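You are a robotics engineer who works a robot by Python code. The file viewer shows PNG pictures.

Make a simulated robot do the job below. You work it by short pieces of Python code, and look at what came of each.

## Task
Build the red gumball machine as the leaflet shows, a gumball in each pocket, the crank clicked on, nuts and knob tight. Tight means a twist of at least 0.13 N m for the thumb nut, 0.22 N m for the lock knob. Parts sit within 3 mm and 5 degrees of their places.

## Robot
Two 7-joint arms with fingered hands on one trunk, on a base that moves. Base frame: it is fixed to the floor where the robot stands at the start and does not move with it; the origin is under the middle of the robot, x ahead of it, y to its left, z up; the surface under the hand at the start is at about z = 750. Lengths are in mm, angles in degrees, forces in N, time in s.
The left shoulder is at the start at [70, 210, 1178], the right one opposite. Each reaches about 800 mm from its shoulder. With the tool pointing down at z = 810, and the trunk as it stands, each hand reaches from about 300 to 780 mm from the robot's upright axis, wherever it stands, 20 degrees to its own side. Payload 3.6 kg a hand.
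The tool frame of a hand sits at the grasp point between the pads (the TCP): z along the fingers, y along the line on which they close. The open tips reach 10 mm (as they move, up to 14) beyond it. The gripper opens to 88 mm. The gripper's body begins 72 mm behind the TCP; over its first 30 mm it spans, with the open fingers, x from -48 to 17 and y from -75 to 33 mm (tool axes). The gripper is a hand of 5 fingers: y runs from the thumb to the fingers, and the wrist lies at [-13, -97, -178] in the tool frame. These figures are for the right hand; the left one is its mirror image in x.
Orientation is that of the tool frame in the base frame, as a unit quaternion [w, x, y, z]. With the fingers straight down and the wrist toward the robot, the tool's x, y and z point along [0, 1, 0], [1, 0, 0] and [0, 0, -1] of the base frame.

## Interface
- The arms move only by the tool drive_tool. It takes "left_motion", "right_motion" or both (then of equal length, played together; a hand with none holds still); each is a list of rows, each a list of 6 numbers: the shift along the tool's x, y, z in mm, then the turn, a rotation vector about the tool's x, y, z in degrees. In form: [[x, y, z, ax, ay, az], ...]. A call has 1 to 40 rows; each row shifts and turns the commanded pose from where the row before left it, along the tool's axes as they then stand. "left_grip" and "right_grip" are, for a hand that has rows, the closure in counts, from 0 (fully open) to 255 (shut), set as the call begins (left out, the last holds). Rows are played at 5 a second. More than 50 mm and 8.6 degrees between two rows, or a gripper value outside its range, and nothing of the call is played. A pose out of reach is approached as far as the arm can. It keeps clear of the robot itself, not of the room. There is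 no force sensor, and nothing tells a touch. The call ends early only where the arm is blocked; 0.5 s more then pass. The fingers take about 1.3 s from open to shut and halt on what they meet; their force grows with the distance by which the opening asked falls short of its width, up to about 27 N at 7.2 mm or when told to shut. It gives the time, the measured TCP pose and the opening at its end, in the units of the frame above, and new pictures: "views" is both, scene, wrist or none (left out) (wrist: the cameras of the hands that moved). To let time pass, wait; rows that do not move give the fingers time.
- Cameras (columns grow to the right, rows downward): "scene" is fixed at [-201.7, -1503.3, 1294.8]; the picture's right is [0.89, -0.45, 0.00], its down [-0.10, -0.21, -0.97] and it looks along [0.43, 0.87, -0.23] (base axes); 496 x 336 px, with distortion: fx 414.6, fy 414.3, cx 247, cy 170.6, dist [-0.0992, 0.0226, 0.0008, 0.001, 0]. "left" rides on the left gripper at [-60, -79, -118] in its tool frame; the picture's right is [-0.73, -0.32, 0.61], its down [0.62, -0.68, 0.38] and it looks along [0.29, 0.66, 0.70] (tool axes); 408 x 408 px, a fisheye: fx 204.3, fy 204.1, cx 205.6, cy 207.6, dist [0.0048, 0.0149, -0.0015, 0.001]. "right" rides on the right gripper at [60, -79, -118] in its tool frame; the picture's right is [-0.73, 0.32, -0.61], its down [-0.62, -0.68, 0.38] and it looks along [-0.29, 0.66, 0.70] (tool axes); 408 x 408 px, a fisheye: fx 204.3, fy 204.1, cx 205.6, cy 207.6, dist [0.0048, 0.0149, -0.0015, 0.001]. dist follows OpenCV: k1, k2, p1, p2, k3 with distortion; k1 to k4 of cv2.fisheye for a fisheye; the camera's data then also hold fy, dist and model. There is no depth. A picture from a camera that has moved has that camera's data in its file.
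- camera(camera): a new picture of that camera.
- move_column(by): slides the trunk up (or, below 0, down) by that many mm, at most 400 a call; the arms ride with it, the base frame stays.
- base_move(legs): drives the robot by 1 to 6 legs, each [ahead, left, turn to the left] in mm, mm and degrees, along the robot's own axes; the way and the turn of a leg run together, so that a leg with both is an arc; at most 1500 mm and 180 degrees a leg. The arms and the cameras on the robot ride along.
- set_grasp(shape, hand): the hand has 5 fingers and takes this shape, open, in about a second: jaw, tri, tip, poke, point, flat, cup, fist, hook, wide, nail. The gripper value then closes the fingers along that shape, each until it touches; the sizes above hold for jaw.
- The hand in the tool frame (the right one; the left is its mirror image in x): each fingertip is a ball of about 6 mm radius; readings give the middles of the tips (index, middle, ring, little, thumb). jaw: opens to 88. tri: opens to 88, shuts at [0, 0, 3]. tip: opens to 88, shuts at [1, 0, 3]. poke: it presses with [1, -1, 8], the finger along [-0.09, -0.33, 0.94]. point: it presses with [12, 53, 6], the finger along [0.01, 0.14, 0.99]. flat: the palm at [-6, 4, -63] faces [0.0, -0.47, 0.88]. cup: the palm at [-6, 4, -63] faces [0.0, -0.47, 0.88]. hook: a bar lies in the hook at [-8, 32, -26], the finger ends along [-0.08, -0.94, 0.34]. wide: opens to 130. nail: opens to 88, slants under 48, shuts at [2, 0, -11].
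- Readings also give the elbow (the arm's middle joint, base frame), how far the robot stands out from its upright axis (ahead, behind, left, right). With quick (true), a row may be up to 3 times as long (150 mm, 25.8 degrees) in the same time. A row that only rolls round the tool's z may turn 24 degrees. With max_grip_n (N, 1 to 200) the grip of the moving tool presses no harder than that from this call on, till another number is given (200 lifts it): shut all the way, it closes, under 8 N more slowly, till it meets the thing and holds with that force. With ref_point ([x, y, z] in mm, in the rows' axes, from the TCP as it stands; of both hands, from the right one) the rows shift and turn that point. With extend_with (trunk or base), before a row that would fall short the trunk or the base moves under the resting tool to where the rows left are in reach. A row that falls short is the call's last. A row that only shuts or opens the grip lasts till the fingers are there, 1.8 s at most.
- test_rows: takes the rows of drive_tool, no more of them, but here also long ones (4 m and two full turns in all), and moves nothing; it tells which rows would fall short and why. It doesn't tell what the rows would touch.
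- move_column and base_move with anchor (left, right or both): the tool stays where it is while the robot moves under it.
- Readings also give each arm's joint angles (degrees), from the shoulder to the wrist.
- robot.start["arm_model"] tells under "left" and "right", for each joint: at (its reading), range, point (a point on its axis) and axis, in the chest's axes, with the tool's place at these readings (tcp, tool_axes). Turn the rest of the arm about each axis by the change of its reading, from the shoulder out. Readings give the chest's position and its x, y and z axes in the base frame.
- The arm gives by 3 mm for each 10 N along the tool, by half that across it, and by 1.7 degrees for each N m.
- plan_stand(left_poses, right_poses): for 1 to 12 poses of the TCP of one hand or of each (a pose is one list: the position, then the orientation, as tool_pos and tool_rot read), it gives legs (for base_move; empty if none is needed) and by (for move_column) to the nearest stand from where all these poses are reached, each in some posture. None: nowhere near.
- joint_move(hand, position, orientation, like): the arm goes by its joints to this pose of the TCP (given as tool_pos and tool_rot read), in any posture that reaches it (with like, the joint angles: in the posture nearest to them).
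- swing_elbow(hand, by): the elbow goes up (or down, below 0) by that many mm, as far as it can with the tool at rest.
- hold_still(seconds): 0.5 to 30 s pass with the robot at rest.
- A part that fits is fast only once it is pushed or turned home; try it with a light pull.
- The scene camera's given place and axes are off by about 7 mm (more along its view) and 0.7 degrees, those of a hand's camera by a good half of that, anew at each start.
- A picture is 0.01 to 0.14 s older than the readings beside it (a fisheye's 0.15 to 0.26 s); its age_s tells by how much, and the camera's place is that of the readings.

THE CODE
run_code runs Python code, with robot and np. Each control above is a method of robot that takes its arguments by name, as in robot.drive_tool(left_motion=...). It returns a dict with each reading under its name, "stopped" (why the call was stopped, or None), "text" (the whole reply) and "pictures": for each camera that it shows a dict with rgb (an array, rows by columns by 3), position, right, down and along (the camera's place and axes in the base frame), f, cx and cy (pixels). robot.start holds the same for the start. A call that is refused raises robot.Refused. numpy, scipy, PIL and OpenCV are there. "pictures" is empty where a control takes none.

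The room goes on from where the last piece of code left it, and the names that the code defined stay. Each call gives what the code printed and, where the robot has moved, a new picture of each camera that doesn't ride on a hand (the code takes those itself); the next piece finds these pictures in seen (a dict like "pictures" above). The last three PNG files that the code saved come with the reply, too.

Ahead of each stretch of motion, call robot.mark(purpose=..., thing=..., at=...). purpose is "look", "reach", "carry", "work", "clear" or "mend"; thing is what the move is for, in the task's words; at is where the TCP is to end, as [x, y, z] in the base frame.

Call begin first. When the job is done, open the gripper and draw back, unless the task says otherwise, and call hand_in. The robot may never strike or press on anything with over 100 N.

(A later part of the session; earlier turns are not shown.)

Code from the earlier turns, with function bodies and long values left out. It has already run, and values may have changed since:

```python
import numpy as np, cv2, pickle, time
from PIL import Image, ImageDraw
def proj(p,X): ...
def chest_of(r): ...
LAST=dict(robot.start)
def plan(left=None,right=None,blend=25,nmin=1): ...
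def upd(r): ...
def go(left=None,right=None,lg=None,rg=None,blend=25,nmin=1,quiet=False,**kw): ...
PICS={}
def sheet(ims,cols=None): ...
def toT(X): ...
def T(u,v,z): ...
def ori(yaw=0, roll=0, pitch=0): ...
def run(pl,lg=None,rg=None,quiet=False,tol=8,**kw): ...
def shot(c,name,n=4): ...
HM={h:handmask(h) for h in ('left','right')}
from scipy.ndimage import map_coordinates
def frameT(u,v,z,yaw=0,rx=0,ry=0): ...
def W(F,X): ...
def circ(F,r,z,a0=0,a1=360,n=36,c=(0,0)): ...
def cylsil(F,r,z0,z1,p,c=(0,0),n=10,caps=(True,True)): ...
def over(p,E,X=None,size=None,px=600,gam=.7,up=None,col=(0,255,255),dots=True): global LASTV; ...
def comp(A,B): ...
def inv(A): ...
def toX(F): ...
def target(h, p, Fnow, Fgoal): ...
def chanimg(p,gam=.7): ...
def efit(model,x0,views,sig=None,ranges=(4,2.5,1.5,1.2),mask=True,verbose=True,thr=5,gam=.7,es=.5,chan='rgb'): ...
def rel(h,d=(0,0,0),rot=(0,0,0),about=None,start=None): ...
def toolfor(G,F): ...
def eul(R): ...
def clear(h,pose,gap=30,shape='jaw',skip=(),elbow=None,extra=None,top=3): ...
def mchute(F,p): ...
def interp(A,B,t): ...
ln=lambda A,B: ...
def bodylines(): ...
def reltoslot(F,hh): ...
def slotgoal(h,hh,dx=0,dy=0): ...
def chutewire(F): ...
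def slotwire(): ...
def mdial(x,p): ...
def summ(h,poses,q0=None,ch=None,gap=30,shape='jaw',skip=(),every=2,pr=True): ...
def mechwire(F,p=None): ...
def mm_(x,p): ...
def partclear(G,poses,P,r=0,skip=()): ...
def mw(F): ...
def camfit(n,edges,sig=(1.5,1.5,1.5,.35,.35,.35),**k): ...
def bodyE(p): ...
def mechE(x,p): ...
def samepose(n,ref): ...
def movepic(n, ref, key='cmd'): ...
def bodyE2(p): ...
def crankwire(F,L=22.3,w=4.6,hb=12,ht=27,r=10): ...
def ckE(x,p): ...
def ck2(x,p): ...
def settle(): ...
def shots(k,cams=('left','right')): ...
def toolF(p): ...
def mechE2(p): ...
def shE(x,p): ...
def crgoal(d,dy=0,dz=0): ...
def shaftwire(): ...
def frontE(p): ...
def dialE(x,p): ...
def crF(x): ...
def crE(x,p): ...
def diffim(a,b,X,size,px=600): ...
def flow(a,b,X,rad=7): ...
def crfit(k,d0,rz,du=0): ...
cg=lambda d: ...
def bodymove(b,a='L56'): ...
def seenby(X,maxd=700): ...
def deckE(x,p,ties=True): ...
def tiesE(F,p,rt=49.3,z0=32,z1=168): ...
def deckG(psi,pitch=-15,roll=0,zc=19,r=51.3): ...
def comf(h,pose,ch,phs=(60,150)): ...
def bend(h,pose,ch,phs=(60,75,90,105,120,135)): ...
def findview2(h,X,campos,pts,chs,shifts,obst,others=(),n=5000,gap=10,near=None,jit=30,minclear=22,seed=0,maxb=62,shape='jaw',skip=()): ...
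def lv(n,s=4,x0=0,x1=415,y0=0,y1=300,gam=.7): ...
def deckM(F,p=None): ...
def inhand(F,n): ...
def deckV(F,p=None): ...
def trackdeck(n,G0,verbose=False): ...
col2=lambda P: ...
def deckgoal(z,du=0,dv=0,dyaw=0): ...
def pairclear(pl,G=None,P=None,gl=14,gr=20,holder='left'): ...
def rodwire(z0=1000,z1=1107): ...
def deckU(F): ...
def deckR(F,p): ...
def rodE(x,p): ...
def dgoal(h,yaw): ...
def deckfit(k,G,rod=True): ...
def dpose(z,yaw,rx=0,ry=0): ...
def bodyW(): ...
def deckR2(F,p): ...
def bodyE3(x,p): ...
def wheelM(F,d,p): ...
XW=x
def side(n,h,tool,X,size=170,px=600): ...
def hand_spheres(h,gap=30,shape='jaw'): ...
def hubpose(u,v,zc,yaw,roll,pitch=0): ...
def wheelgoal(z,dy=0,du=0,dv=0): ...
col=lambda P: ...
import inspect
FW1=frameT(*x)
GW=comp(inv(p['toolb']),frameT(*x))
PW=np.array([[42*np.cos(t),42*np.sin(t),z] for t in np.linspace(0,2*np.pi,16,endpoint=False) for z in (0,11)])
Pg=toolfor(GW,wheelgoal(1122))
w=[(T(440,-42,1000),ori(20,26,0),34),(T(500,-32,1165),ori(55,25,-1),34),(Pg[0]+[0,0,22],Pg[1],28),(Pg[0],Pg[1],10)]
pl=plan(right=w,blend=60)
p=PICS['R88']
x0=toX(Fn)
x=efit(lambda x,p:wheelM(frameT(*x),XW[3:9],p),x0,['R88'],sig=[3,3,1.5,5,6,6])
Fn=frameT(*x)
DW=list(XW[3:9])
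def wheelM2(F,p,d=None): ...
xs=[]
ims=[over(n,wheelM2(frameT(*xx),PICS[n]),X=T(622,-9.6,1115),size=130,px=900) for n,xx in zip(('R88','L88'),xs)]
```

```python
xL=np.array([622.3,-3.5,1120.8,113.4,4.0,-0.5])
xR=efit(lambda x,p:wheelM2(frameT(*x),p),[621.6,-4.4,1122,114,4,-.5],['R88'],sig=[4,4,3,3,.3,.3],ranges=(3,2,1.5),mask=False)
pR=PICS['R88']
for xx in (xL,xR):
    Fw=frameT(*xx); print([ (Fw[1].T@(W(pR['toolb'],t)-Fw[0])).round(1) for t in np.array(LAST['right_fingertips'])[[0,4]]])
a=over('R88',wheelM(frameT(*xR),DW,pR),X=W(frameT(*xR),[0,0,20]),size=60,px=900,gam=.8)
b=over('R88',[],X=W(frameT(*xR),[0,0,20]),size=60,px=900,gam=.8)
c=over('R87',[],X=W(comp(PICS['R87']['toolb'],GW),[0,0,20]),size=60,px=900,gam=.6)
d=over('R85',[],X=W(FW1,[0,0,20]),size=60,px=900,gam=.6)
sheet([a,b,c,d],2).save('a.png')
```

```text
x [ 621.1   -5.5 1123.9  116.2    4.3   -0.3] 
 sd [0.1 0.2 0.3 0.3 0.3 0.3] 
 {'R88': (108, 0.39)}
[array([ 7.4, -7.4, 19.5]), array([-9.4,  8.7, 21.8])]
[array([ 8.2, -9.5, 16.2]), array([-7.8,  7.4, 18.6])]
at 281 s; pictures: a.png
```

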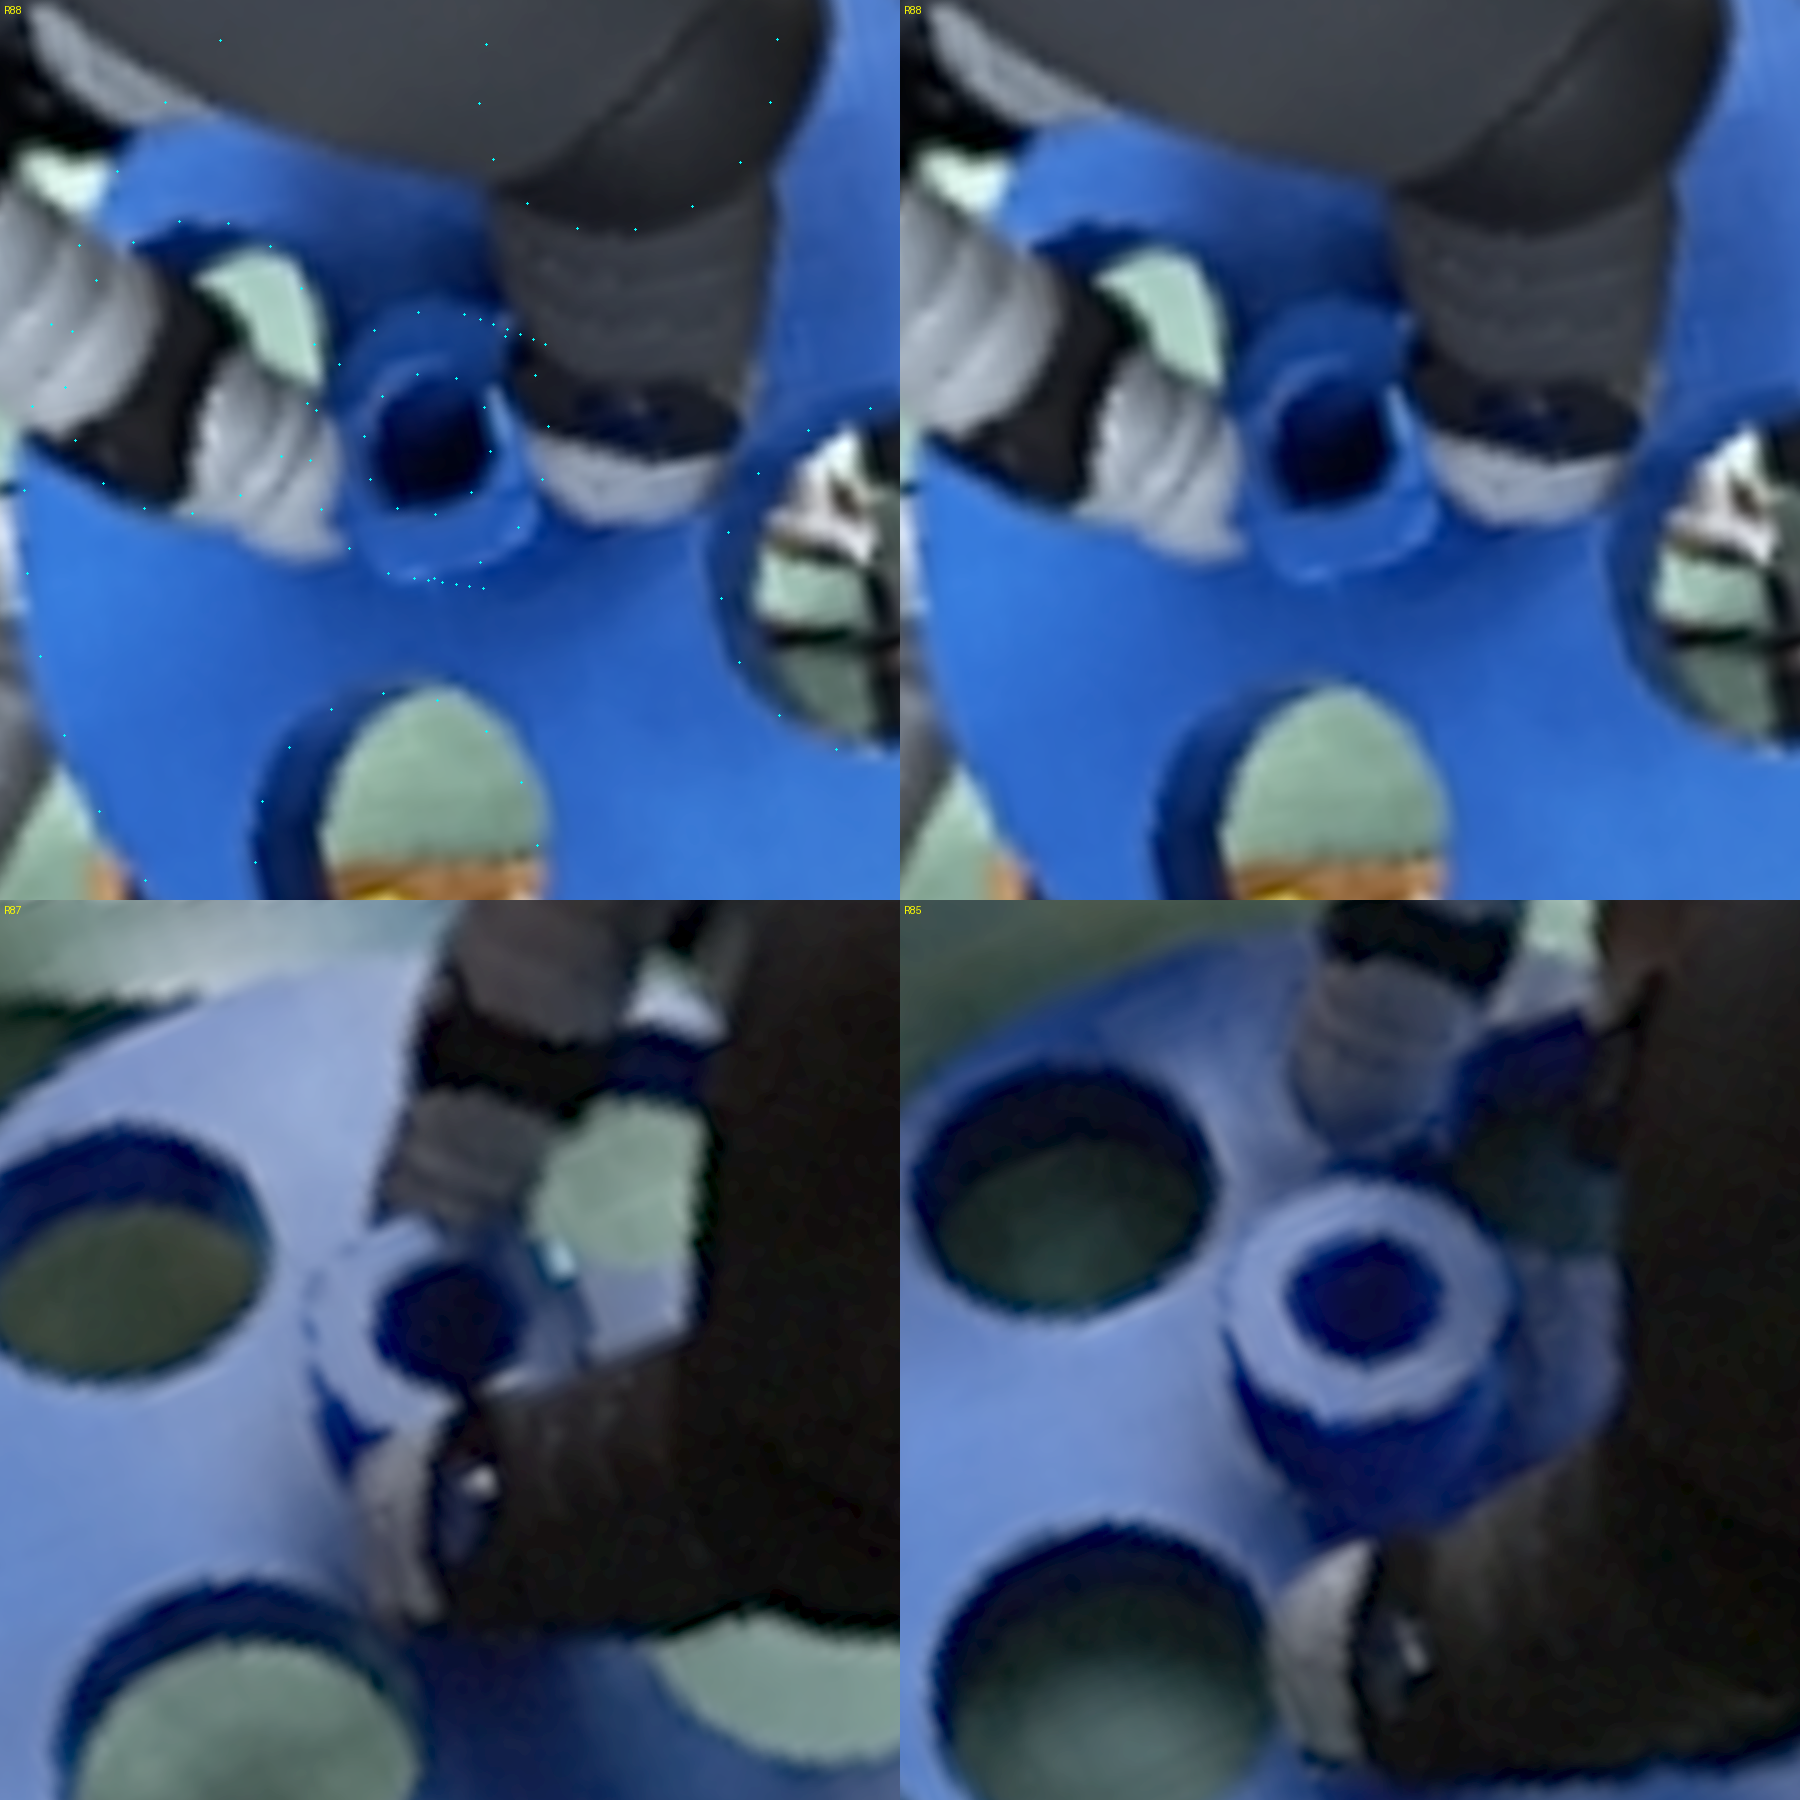

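```python
def rodL(x,p,z0=1060,z1=1082):
    Fr=frameT(x[0],x[1],0)
    return cylsil(Fr,4,z0,z1,p,n=12,caps=(False,False))+cylsil(Fr,3.8,1087,1102,p,n=8,caps=(False,False))
xr=efit(rodL,[622.3,-9.8],['L88'],sig=[1,1],mask=False)
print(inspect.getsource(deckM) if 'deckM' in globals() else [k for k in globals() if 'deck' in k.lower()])
G2=comp(inv(pR['toolb']),frameT(621.1,-5.5,1123.9,114.5,4.1,-.4))
for y in range(55,116,5):
    P=toolfor(G2,wheelgoal(904,y+37-92.4)); print(y,eul(P[1]),bend('right',P,chest_of(LAST)),clear('right',P,gap=12,shape='tip',top=4),clear('right',P,gap=26,shape='tip',top=4))
```

```text
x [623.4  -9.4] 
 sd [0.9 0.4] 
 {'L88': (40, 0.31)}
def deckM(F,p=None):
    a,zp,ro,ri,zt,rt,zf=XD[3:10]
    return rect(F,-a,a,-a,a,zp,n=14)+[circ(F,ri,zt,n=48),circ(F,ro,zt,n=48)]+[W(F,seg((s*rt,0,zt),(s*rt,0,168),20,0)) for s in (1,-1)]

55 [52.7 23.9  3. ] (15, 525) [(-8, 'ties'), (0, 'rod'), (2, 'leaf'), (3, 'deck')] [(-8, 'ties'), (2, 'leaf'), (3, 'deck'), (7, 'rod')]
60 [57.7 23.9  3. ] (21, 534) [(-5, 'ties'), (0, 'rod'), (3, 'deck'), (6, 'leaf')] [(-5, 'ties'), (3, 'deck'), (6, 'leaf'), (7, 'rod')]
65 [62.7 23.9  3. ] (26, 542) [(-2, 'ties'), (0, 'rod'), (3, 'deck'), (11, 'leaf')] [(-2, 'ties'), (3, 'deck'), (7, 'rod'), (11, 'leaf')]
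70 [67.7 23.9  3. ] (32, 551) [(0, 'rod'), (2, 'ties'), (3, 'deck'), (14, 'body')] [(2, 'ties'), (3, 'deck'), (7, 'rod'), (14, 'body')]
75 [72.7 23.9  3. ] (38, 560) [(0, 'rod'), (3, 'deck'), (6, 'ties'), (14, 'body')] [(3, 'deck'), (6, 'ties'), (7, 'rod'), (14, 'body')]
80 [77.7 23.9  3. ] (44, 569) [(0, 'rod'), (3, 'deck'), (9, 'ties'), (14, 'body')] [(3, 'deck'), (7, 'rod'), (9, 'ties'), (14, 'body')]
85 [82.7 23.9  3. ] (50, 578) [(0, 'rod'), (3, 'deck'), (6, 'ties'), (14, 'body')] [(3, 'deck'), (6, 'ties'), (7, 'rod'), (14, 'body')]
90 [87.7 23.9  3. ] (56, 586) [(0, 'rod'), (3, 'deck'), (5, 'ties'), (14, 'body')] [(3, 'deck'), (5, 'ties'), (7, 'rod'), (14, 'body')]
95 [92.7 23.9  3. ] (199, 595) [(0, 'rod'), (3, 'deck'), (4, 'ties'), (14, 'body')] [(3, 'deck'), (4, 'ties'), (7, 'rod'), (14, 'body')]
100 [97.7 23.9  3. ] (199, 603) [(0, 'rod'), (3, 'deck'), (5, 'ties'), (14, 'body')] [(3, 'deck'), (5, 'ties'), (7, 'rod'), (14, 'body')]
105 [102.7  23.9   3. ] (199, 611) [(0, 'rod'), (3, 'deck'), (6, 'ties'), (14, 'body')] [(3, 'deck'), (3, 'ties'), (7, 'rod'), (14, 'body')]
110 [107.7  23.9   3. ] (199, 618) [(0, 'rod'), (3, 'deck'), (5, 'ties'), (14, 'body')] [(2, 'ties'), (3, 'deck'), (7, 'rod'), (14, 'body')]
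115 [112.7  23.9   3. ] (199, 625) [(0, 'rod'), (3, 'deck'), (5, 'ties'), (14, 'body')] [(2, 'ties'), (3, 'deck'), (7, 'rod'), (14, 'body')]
at 281 s; pictures: none, as the robot has not moved
```

```python
def blob_mask(p,pts,dil=3):
    import cv2
    m=np.zeros(p['rgb'].shape[:2],np.uint8); uv=proj(p,pts); cv2.fillConvexPoly(m,cv2.convexHull(uv.astype(np.int32)),1); return cv2.dilate(m,np.ones((2*dil+1,2*dil+1),np.uint8))
q=dict(pR); q['mask']=((HM['right']>0)|(blob_mask(pR,W(comp(pR['toolb'],G2),PW))>0)).astype(np.uint8)
xd=efit(lambda x,p:deckM(frameT(x[0],x[1],x[2],x[3]),p),[621.7,-9.6,894.2,92.4],[q],sig=[3,3,2,1.5])
over('R88',deckM(frameT(*xd)),X=T(622,-9.6,930),size=230,px=1000).save('a.png')
print(toT(pR['position']),toT(PICS['L88']['position']))
```

```text
x [620.8 -10.2 892.2  92.1] 
 sd [0.2 0.2 1.  0.3] 
 {'R88': (106, 0.44)}
[ 599.4  -87.6 1274.7] [ 471.2   66.4 1045.8]
at 281 s; pictures: a.png
```

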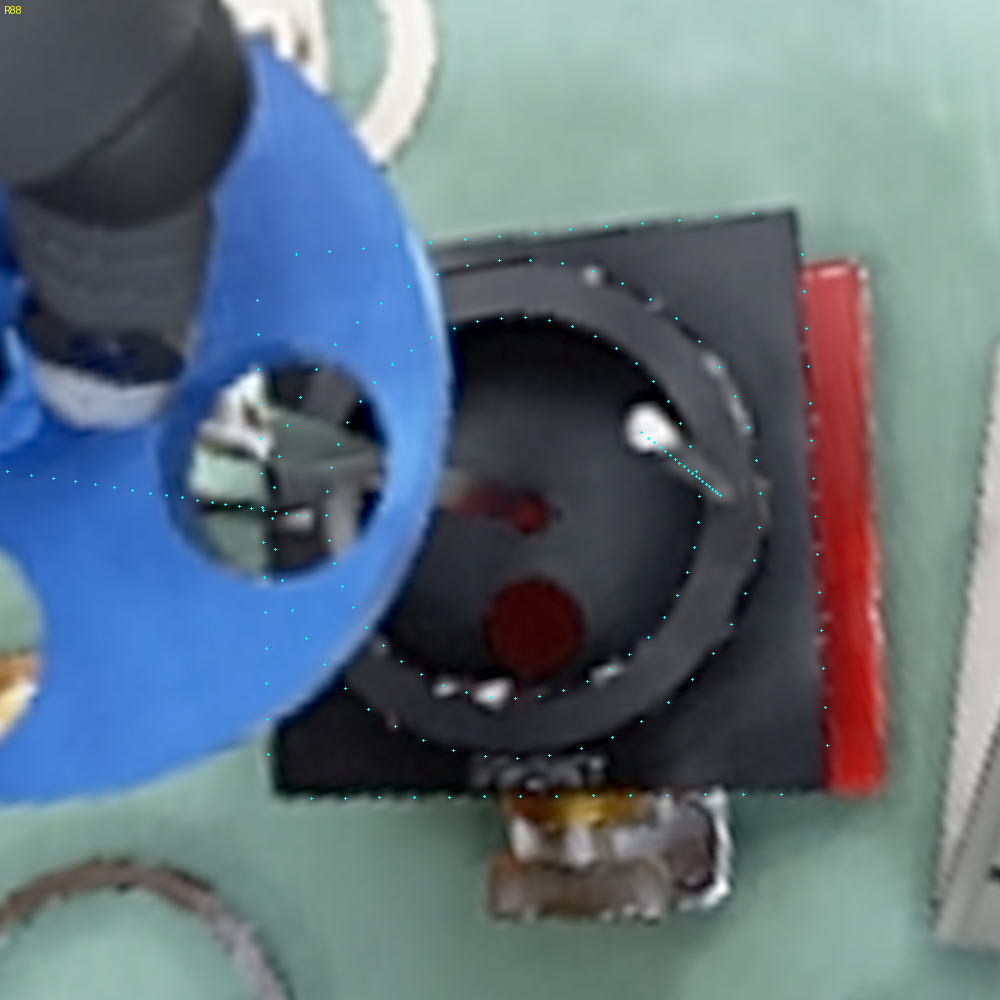

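```python
Fnow=frameT(621.7,-4.4,1121.5,114,4.1,-.4)
P=target('right',pR,Fnow,frameT(622.3,-9.7,1110.5,114,0,0))
print(toT(P[0]),eul(P[1]))
go(right=[(P[0],P[1],5)])
shots(89)
def wfit(k,x0,show=True,zc=1110):
    pL=PICS['L%s'%k]; pR=PICS['R%s'%k]
    xL=efit(lambda x,p:wheelM2(frameT(*x),p),x0,[pL],sig=[4,4,3,8,6,6],ranges=(4,3,2,1.5),mask=False)
    xR=efit(lambda x,p:wheelM2(frameT(*x),p),xL,[pR],sig=[4,4,3,3,.3,.3],ranges=(4,3,2,1.5),mask=True)
    sheet([over(pR,wheelM2(frameT(*xR),pR),X=T(622,-9.6,zc),size=120,px=900),over(pL,wheelM2(frameT(*xL),pL),X=T(622,-9.6,zc),size=100,px=900,gam=1)]).save('a.png')
    return xL,xR
xL,xR=wfit(89,[622.9,-8.8,1110,114,0,0])
xr=efit(rodL,[622.3,-9.8],['L89'],sig=[1,1],mask=False)
print(LAST['right_fingertips'])
```

```text
[ 625.4  -10.8 1130.8] [75.5 23.9  2.9]
right T [ 624.3  -10.5 1133.4] errT [-1.1  0.3  2.6] rerr [-0.2 -0.3 -0.2] gap 10.9 
   q [64.0, 16.6, -71.7, 85.6, 92.5, -67.9, -8.4] elbowT [ 529.3 -364.4 1270. ]
t 282.3 chestT [ 184.8  -91.6 1395.2] stopped None
x [ 623.   -11.5 1110.3  129.3   -5.2    0.4] 
 sd [0.4 0.2 0.2 0.8 0.2 0.2] 
 {'L89': (105, 0.19)}
x [ 622.2  -13.8 1113.4  124.8   -5.2    0.4] 
 sd [0.3 0.6 1.3 0.9 0.3 0.3] 
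 {'R89': (28, 0.11)}
x [623.3  -9.5] 
 sd [0.9 0.4] 
 {'L89': (40, 0.31)}
[[1.6, 11.0, 2.8], [-6.8, -2.1, -48.7], [-20.6, -3.0, -55.3], [-31.0, -4.8, -58.8], [-0.1, -13.5, 1.9]]
at 283 s; pictures: scene, a.png
```

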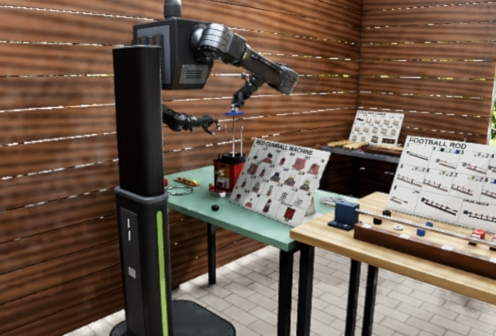

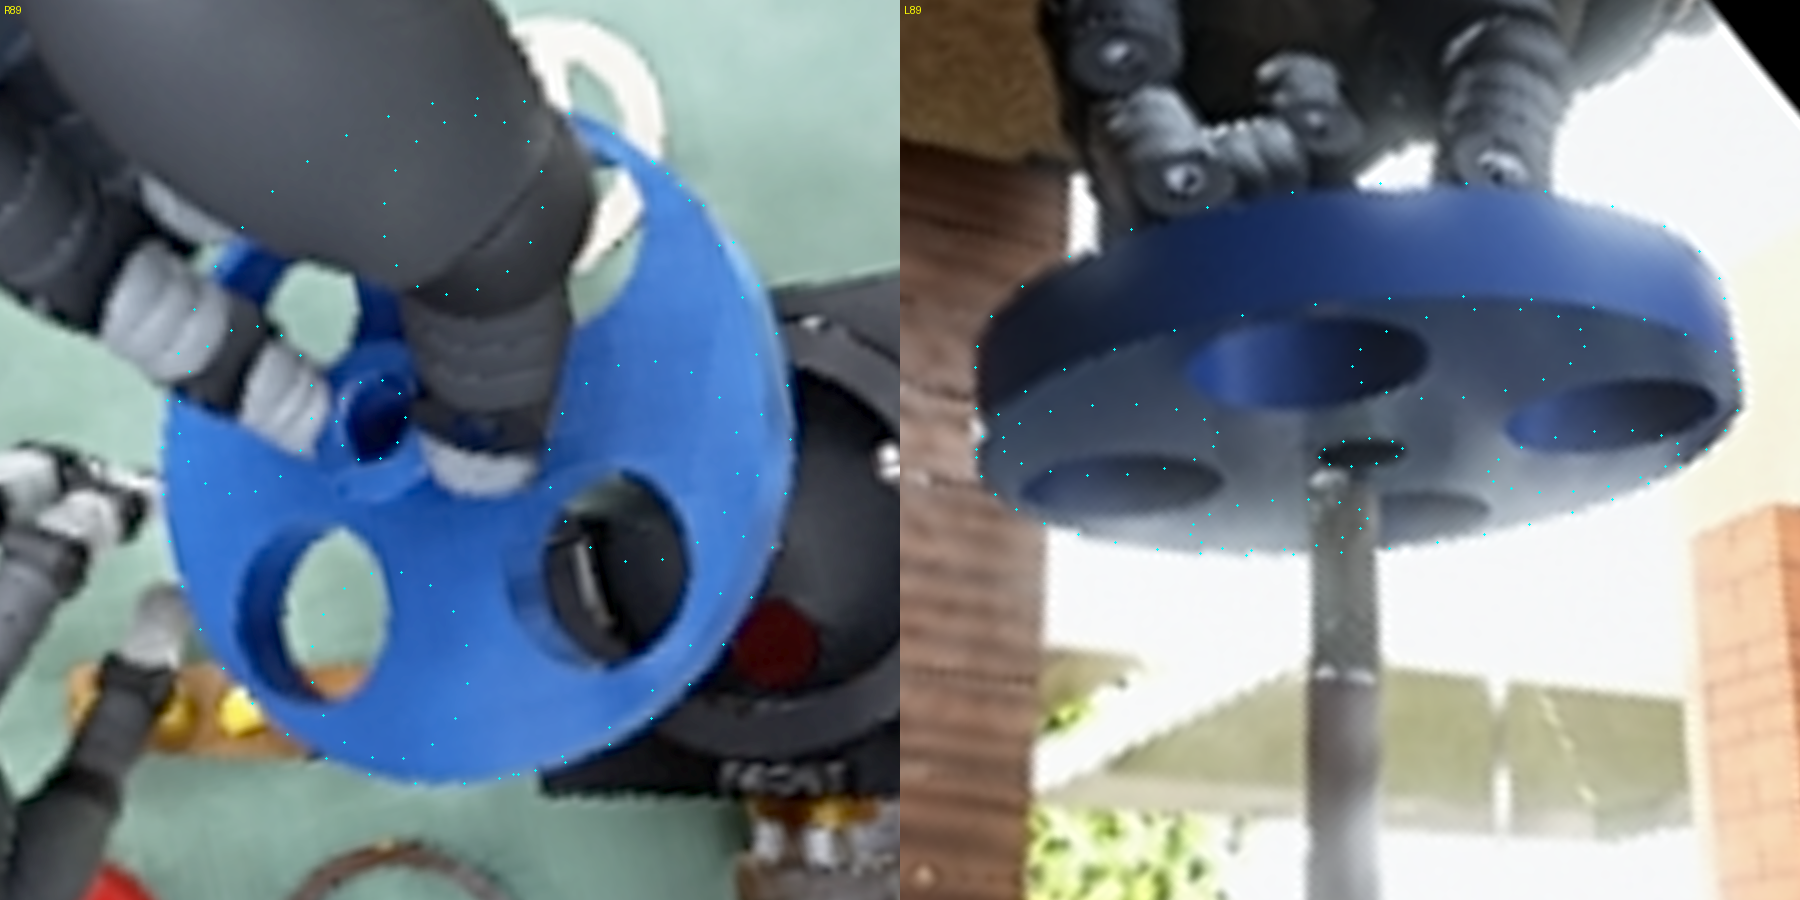

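```python
def wscan(p,x0,yaws=range(70,160,15)):
    best=None
    x1=efit(lambda x,p:[circ(frameT(x[0],x[1],x[2],0,x[3],x[4]),42,0,n=48)]+cylsil(frameT(x[0],x[1],x[2],0,x[3],x[4]),42,0,DW[1],p,n=3,caps=(False,True)),[x0[0],x0[1],x0[2],0,0],[p],sig=[4,4,3,6,6],ranges=(8,5,3,2,1.5),mask=False,verbose=False)
    img=chanimg(p,.7); import cv2
    g=np.sqrt(sum(cv2.Sobel(img[...,c].astype(np.float32),cv2.CV_32F,1,0)**2+cv2.Sobel(img[...,c].astype(np.float32),cv2.CV_32F,0,1)**2 for c in range(img.shape[2])))
    sc=[]
    for y in range(70,160):
        uv=proj(p,np.vstack(wheelM2(frameT(x1[0],x1[1],x1[2],y,x1[3],x1[4]),p)[1:5])); sc.append(np.minimum(map_coordinates(g,[uv[:,1],uv[:,0]],order=1),120).mean())
    y=70+int(np.argmax(sc))
    return efit(lambda x,p:wheelM2(frameT(*x),p),[x1[0],x1[1],x1[2],y,x1[3],x1[4]],[p],sig=[4,4,3,5,6,6],ranges=(2,1.5),mask=False,verbose=False)
print(wscan(PICS['L89'],[623,-10,1110]))
import time
ims=[]
for i in range(6):
    shot('left','L90_%d'%i); q=PICS['L90_%d'%i]; ims.append(over(q,[],X=T(622,-9.6,1112),size=100,px=600,gam=1)); time.sleep(.12)
for i in range(6): print(wscan(PICS['L90_%d'%i],[623,-10,1110]),PICS['L90_%d'%i].get('t'))
sheet(ims,3).save('a.png')
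```

```text
[ 623.1  -11.5 1110.3   97.5   -5.3    0.3]
[ 623.1  -11.5 1110.3   97.5   -5.3    0.3] None
[ 623.1  -11.5 1110.3   97.5   -5.3    0.3] None
[ 623.2  -11.5 1110.3   97.5   -5.2    0.3] None
[ 623.1  -11.5 1110.3   97.5   -5.3    0.3] None
[ 623.1  -11.5 1110.3   97.5   -5.3    0.3] None
[ 623.1  -11.5 1110.3   97.7   -5.3    0.3] None
at 283 s; pictures: a.png
```

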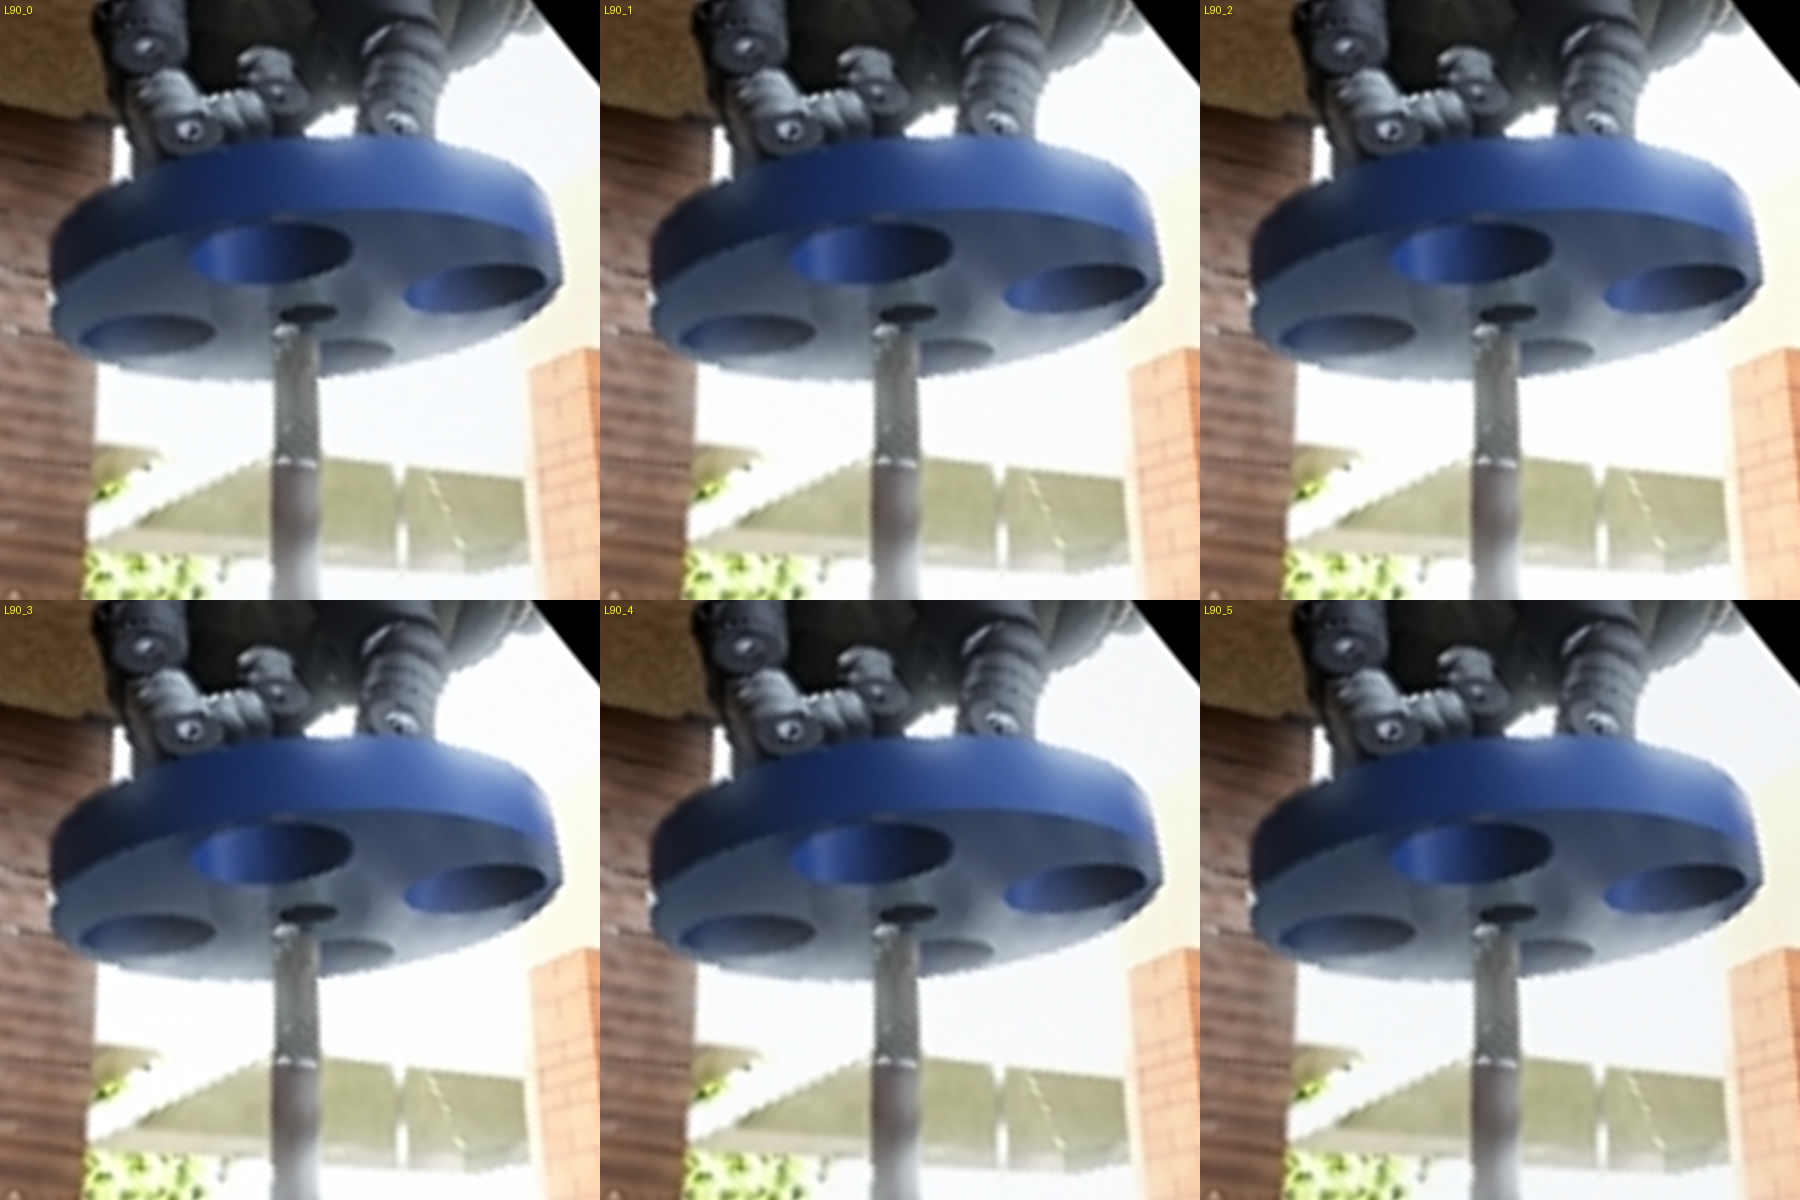

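```python
ims=[]
for i,dt in enumerate((.5,.6,.5)):
    upd(robot.hold_still(seconds=dt)); shot('left','L90_%d'%i); q=PICS['L90_%d'%i]; ims.append(over(q,[],X=T(622,-9.6,1112),size=100,px=600,gam=1))
    print(LAST['t'],wscan(q,[623,-10,1110]),np.array(LAST['right_fingertips'])[[0,4]].tolist(),LAST['right_finger_gap'])
sheet(ims,3).save('a.png')
```

```text
283.4 [ 623.2  -11.3 1110.2   98.5   -5.1    0.2] [[1.6, 11.0, 2.8], [-0.1, -13.5, 1.9]] 10.8
283.9 [ 623.2  -11.4 1110.2   98.5   -5.1    0.2] [[1.6, 11.0, 2.8], [-0.1, -13.5, 1.9]] 10.8
284.5 [ 623.3  -11.4 1110.3   98.5   -5.1    0.1] [[1.6, 11.0, 2.8], [-0.1, -13.5, 1.9]] 10.8
at 284 s; pictures: scene, a.png
```

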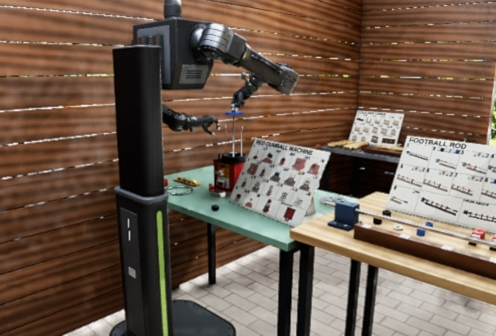

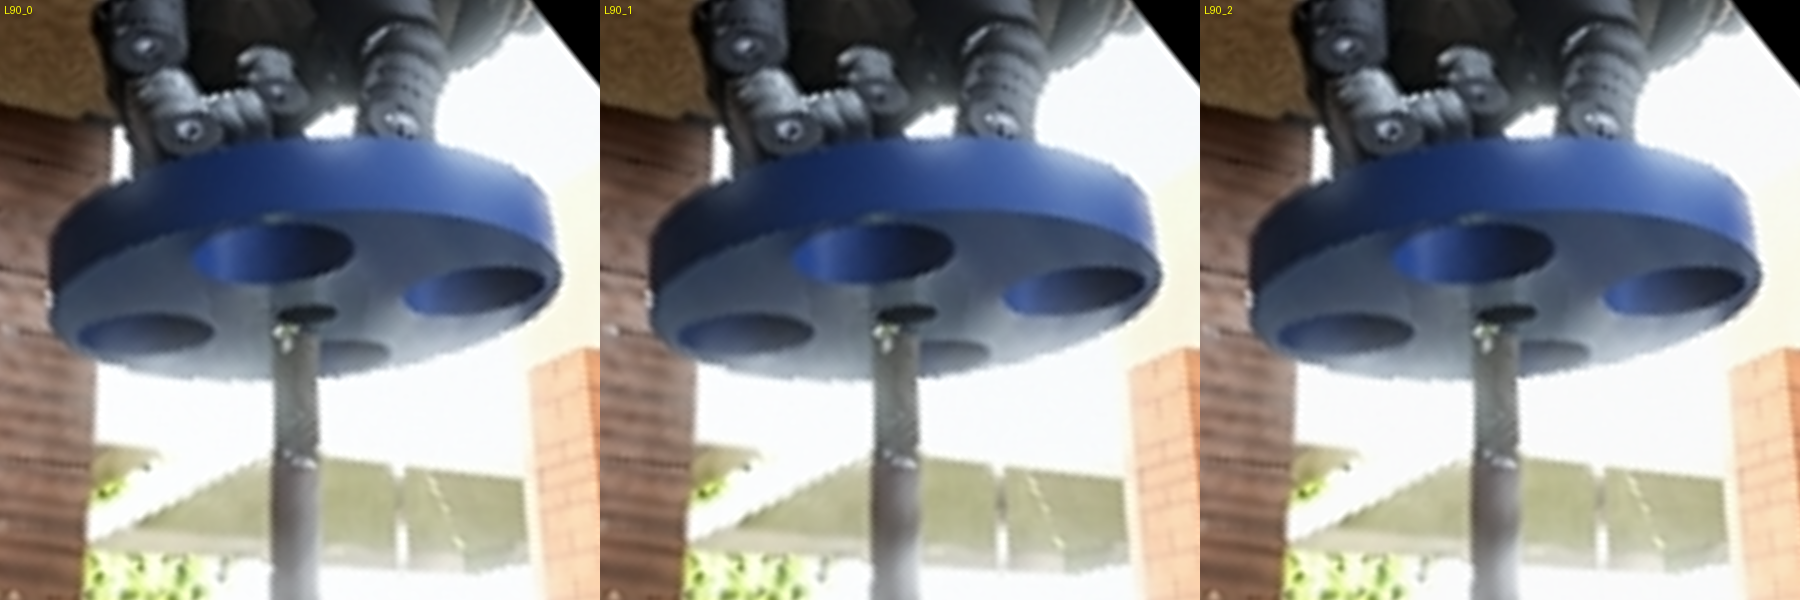

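```python
shot('right','R90'); pR=PICS['R90']
xR=efit(lambda x,p:wheelM2(frameT(*x),p),[622.3,-13.5,1113,98.5,-5.1,.2],[pR],sig=[4,4,3,3,.3,.3],ranges=(3,2,1.5))
q=dict(pR); q['mask']=((HM['right']>0)|(blob_mask(pR,W(frameT(*xR),PW))>0)).astype(np.uint8)
xd=efit(lambda x,p:deckM(frameT(x[0],x[1],x[2],x[3]),p),[621.7,-9.6,894.2,92.4],[q],sig=[3,3,2,1.5])
Fnow=frameT(622.6,-11.6,1110.3,98.5,-5.1,.2)
P=target('right',pR,Fnow,frameT(622.3,-9.7,1108.3,98.5,-1,0))
print(toT(P[0]),eul(P[1]))
go(right=[(P[0],P[1],3)],nmin=3)
shots(91)
xL=wscan(PICS['L91'],[623,-10,1108]); print(xL)
xL,xR=wfit(91,xL)
xr=efit(rodL,[622.3,-9.8],['L91'],sig=[1,1],mask=False)
```

```text
x [ 622.8  -14.5 1114.6   98.8   -5.1    0.2] 
 sd [0.2 0.5 0.9 0.4 0.3 0.3] 
 {'R90': (44, 0.4)}
x [621.6 -10.  893.   92.1] 
 sd [0.2 0.2 1.2 0.3] 
 {'R90': (66, 0.3)}
[ 625.   -10.4 1128.8] [77.3 24.7 -1.5]
right T [ 623.9  -11.  1130.8] errT [-1.1 -0.6  2. ] rerr [-0.4 -0.2 -0.2] gap 10.8 
   q [61.7, 17.9, -70.0, 86.3, 93.7, -65.6, -11.5] elbowT [ 520.1 -372.1 1259.3]
t 285.5 chestT [ 184.9  -91.8 1395.1] stopped None
[ 622.9   -9.3 1108.1   98.4   -0.9    0.1]
x [ 622.9   -9.3 1108.1   98.4   -0.9    0.1] 
 sd [0.3 0.2 0.2 0.4 0.2 0.2] 
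 {'L91': (132, 0.19)}
x [ 622.1  -12.8 1111.1   98.7   -0.9    0.1] 
 sd [0.2 0.5 0.9 0.4 0.3 0.3] 
 {'R91': (44, 0.35)}
x [623.3  -9.5] 
 sd [0.9 0.4] 
 {'L91': (40, 0.34)}
at 286 s; pictures: scene, a.png
```

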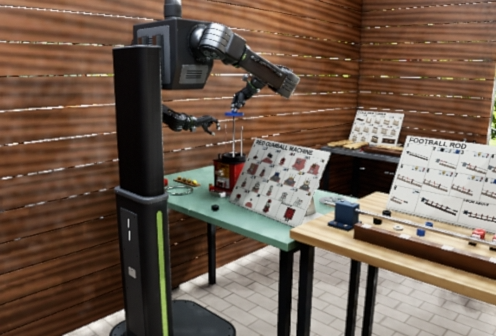

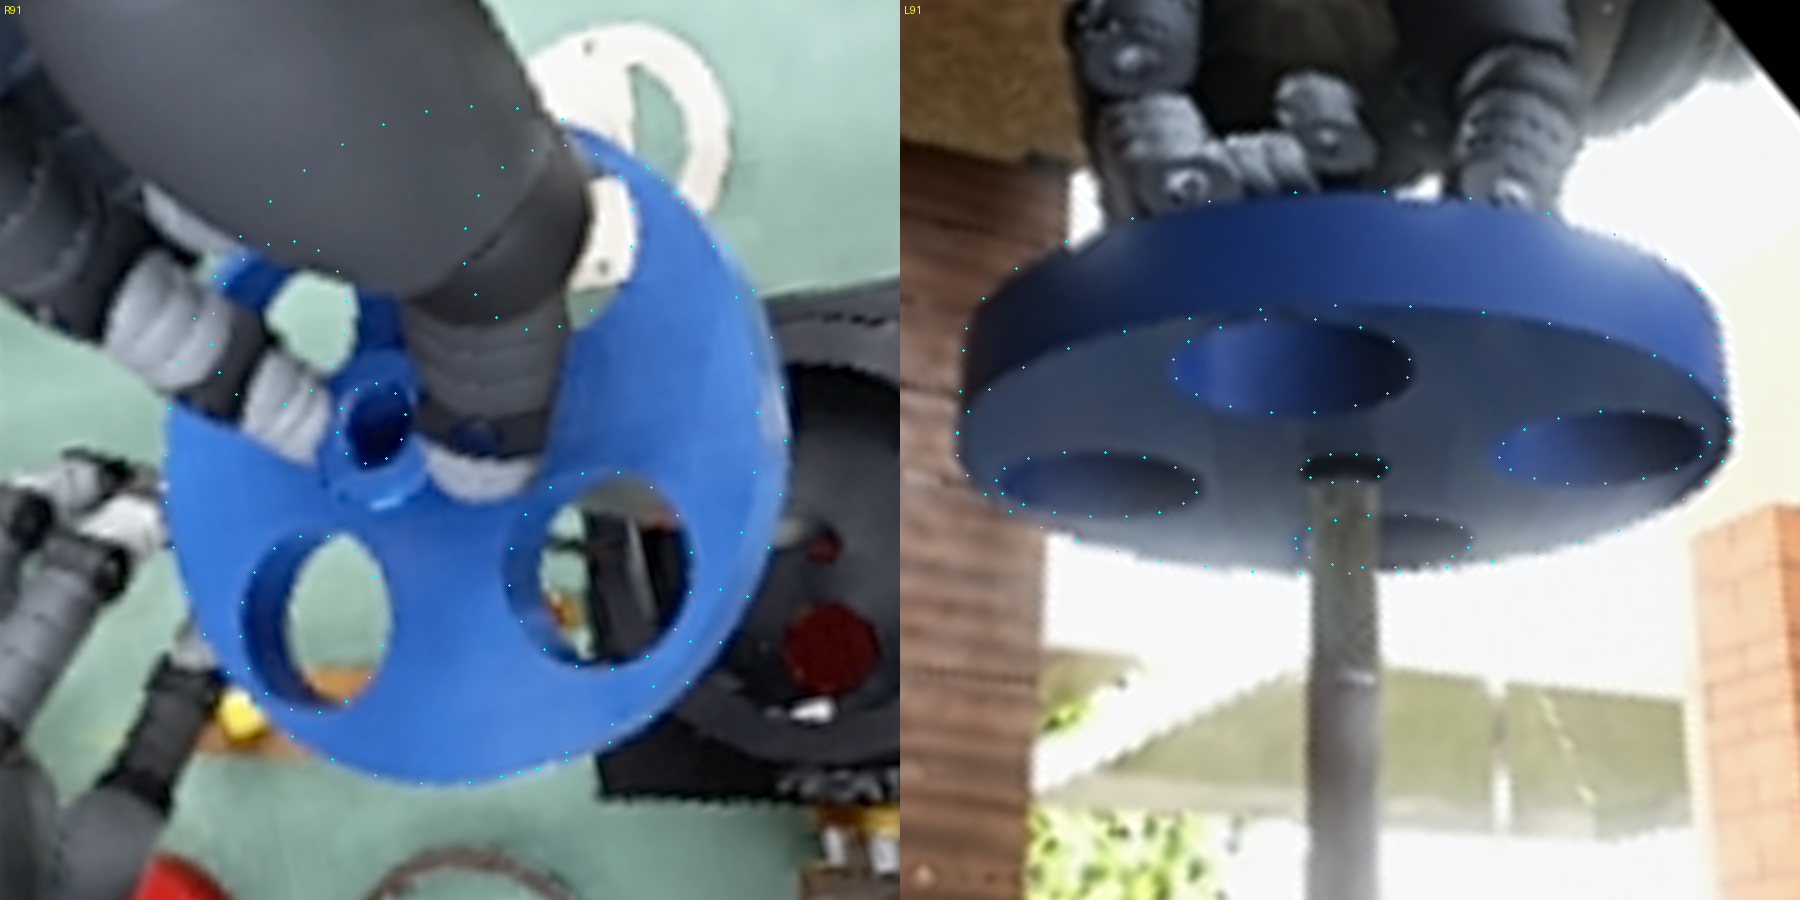

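```python
go(right=[rel('right',(0,0,-12))+(3,)])
shots(92)
xL=wscan(PICS['L92'],[623,-10,1097]); print(xL)
xL,xR=wfit(92,xL,zc=1100)
```

```text
right T [ 622.7  -11.3 1119.3] errT [-2.3 -0.9  2.5] rerr [-0.2 -0.1 -0.1] gap 10.8 
   q [60.4, 17.8, -70.3, 85.7, 93.2, -64.8, -12.6] elbowT [ 516.3 -370.9 1253.1]
t 287.4 chestT [ 184.8  -91.6 1395.1] stopped None
[ 621.7   -9.9 1096.1   98.2   -0.9    0. ]
x [ 621.7   -9.9 1096.1   98.2   -0.9    0. ] 
 sd [0.3 0.2 0.1 0.4 0.1 0.1] 
 {'L92': (129, 0.22)}
x [ 620.8  -12.8 1099.4   98.5   -0.9    0.1] 
 sd [0.2 0.5 0.9 0.4 0.3 0.3] 
 {'R92': (44, 0.3)}
at 288 s; pictures: scene, a.png
```

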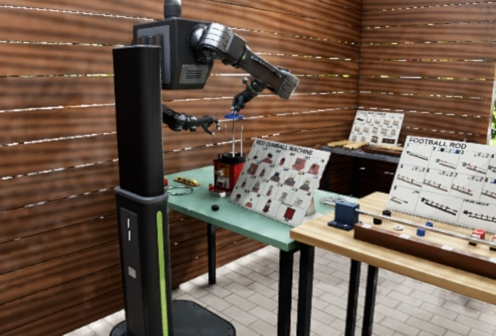

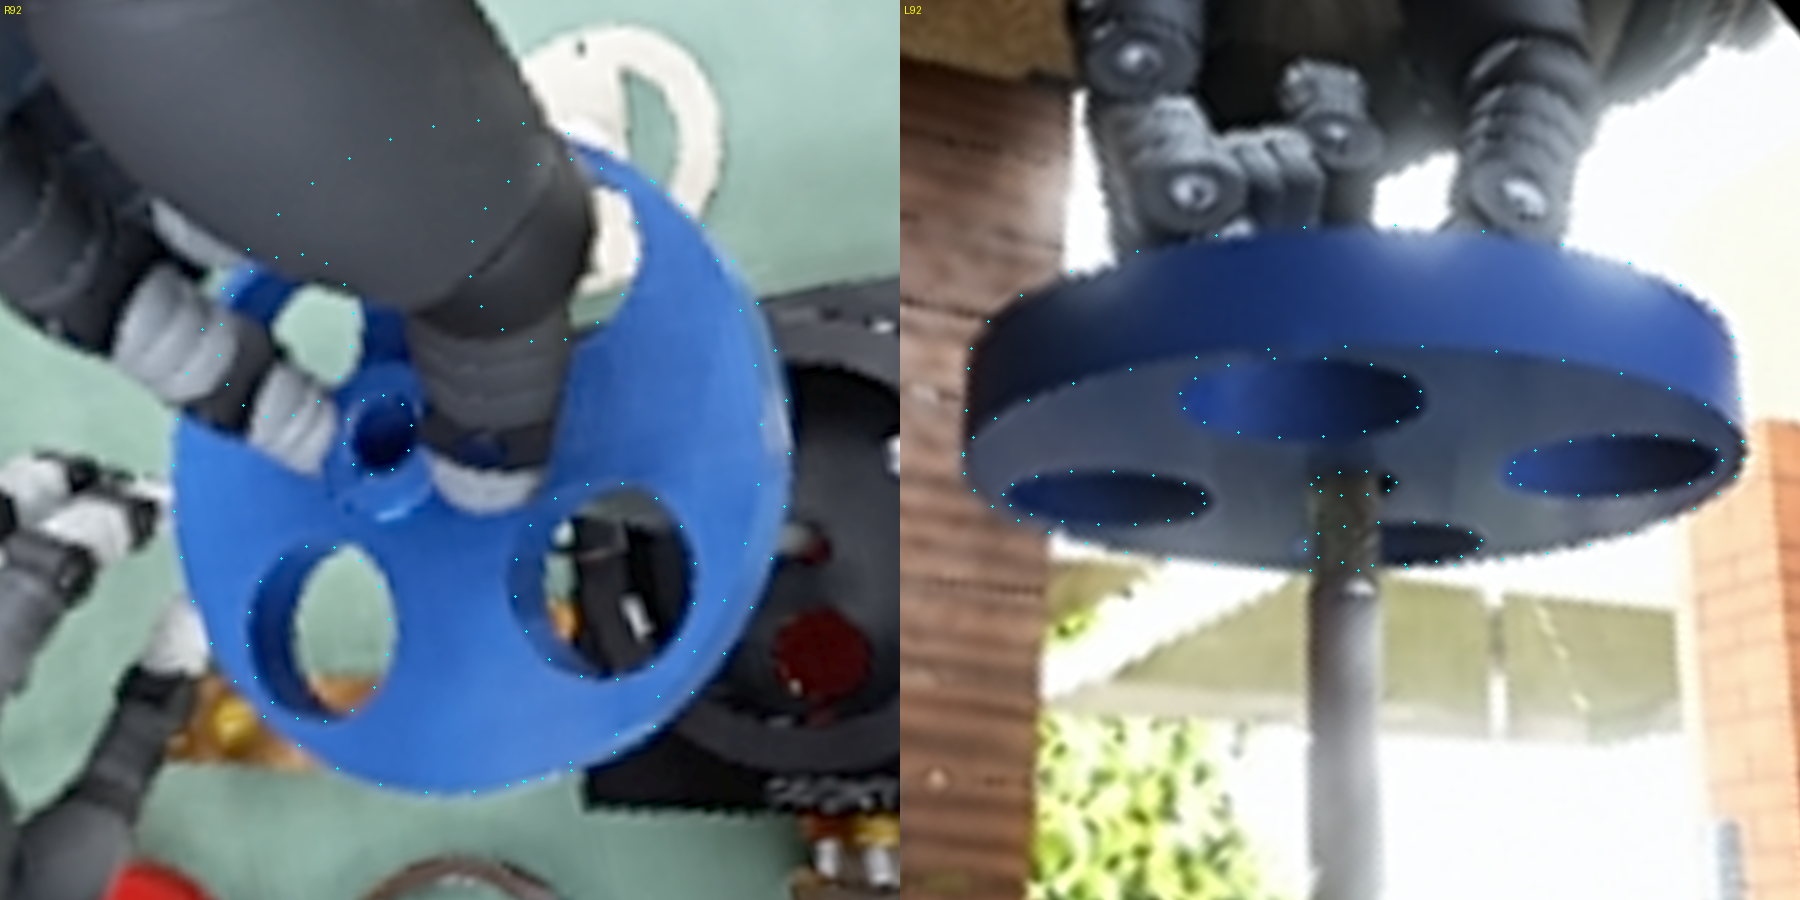

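```python
pR=PICS['R92']
P1=target('right',pR,frameT(621.3,-10.4,1096.1,98.2,-.9,0),frameT(622.2,-9.7,1070,95.5,0,0))
P2=target('right',pR,frameT(621.3,-10.4,1096.1,98.2,-.9,0),frameT(622.0,-9.6,985,95.5,0,0))
print(eul(P2[1]),clear('right',P2,gap=11,shape='tip',top=4))
go(right=[P1+(8,),P2+(14,)])
shots(93)
pL=PICS['L93'];pR=PICS['R93']
xL=efit(lambda x,p:wheelM2(frameT(*x),p),[622.5,-9.5,985,95.5,0,0],[pL],sig=[2,2,3,8,6,6],ranges=(4,3,2,1.5),mask=False)
sheet([over(pR,wheelM2(frameT(*xL),pR),X=T(622,-9.6,985),size=170,px=900),over(pL,wheelM2(frameT(*xL),pL),X=T(622,-9.6,1010),size=200,px=900,gam=.8)]).save('a.png')
```

```text
[75.1 24.9 -2.5] [(1, 'rod'), (4, 'ties'), (70, 'leaf'), (71, 'deck')]
right T [ 624.3   -8.1 1008.9] errT [-1.4  2.   3.2] rerr [-0.1 -0.2 -0. ] gap 10.6 
   q [51.1, 14.9, -73.2, 73.6, 91.4, -56.1, -25.1] elbowT [ 492.6 -356.4 1209.5]
t 290.6 chestT [ 184.7  -93.1 1394. ] stopped None
x [622.   -8.9 985.9  95.9   0.1   0. ] 
 sd [0.4 0.3 0.1 0.4 0.2 0.2] 
 {'L93': (128, 0.33)}
at 291 s; pictures: scene, a.png
```

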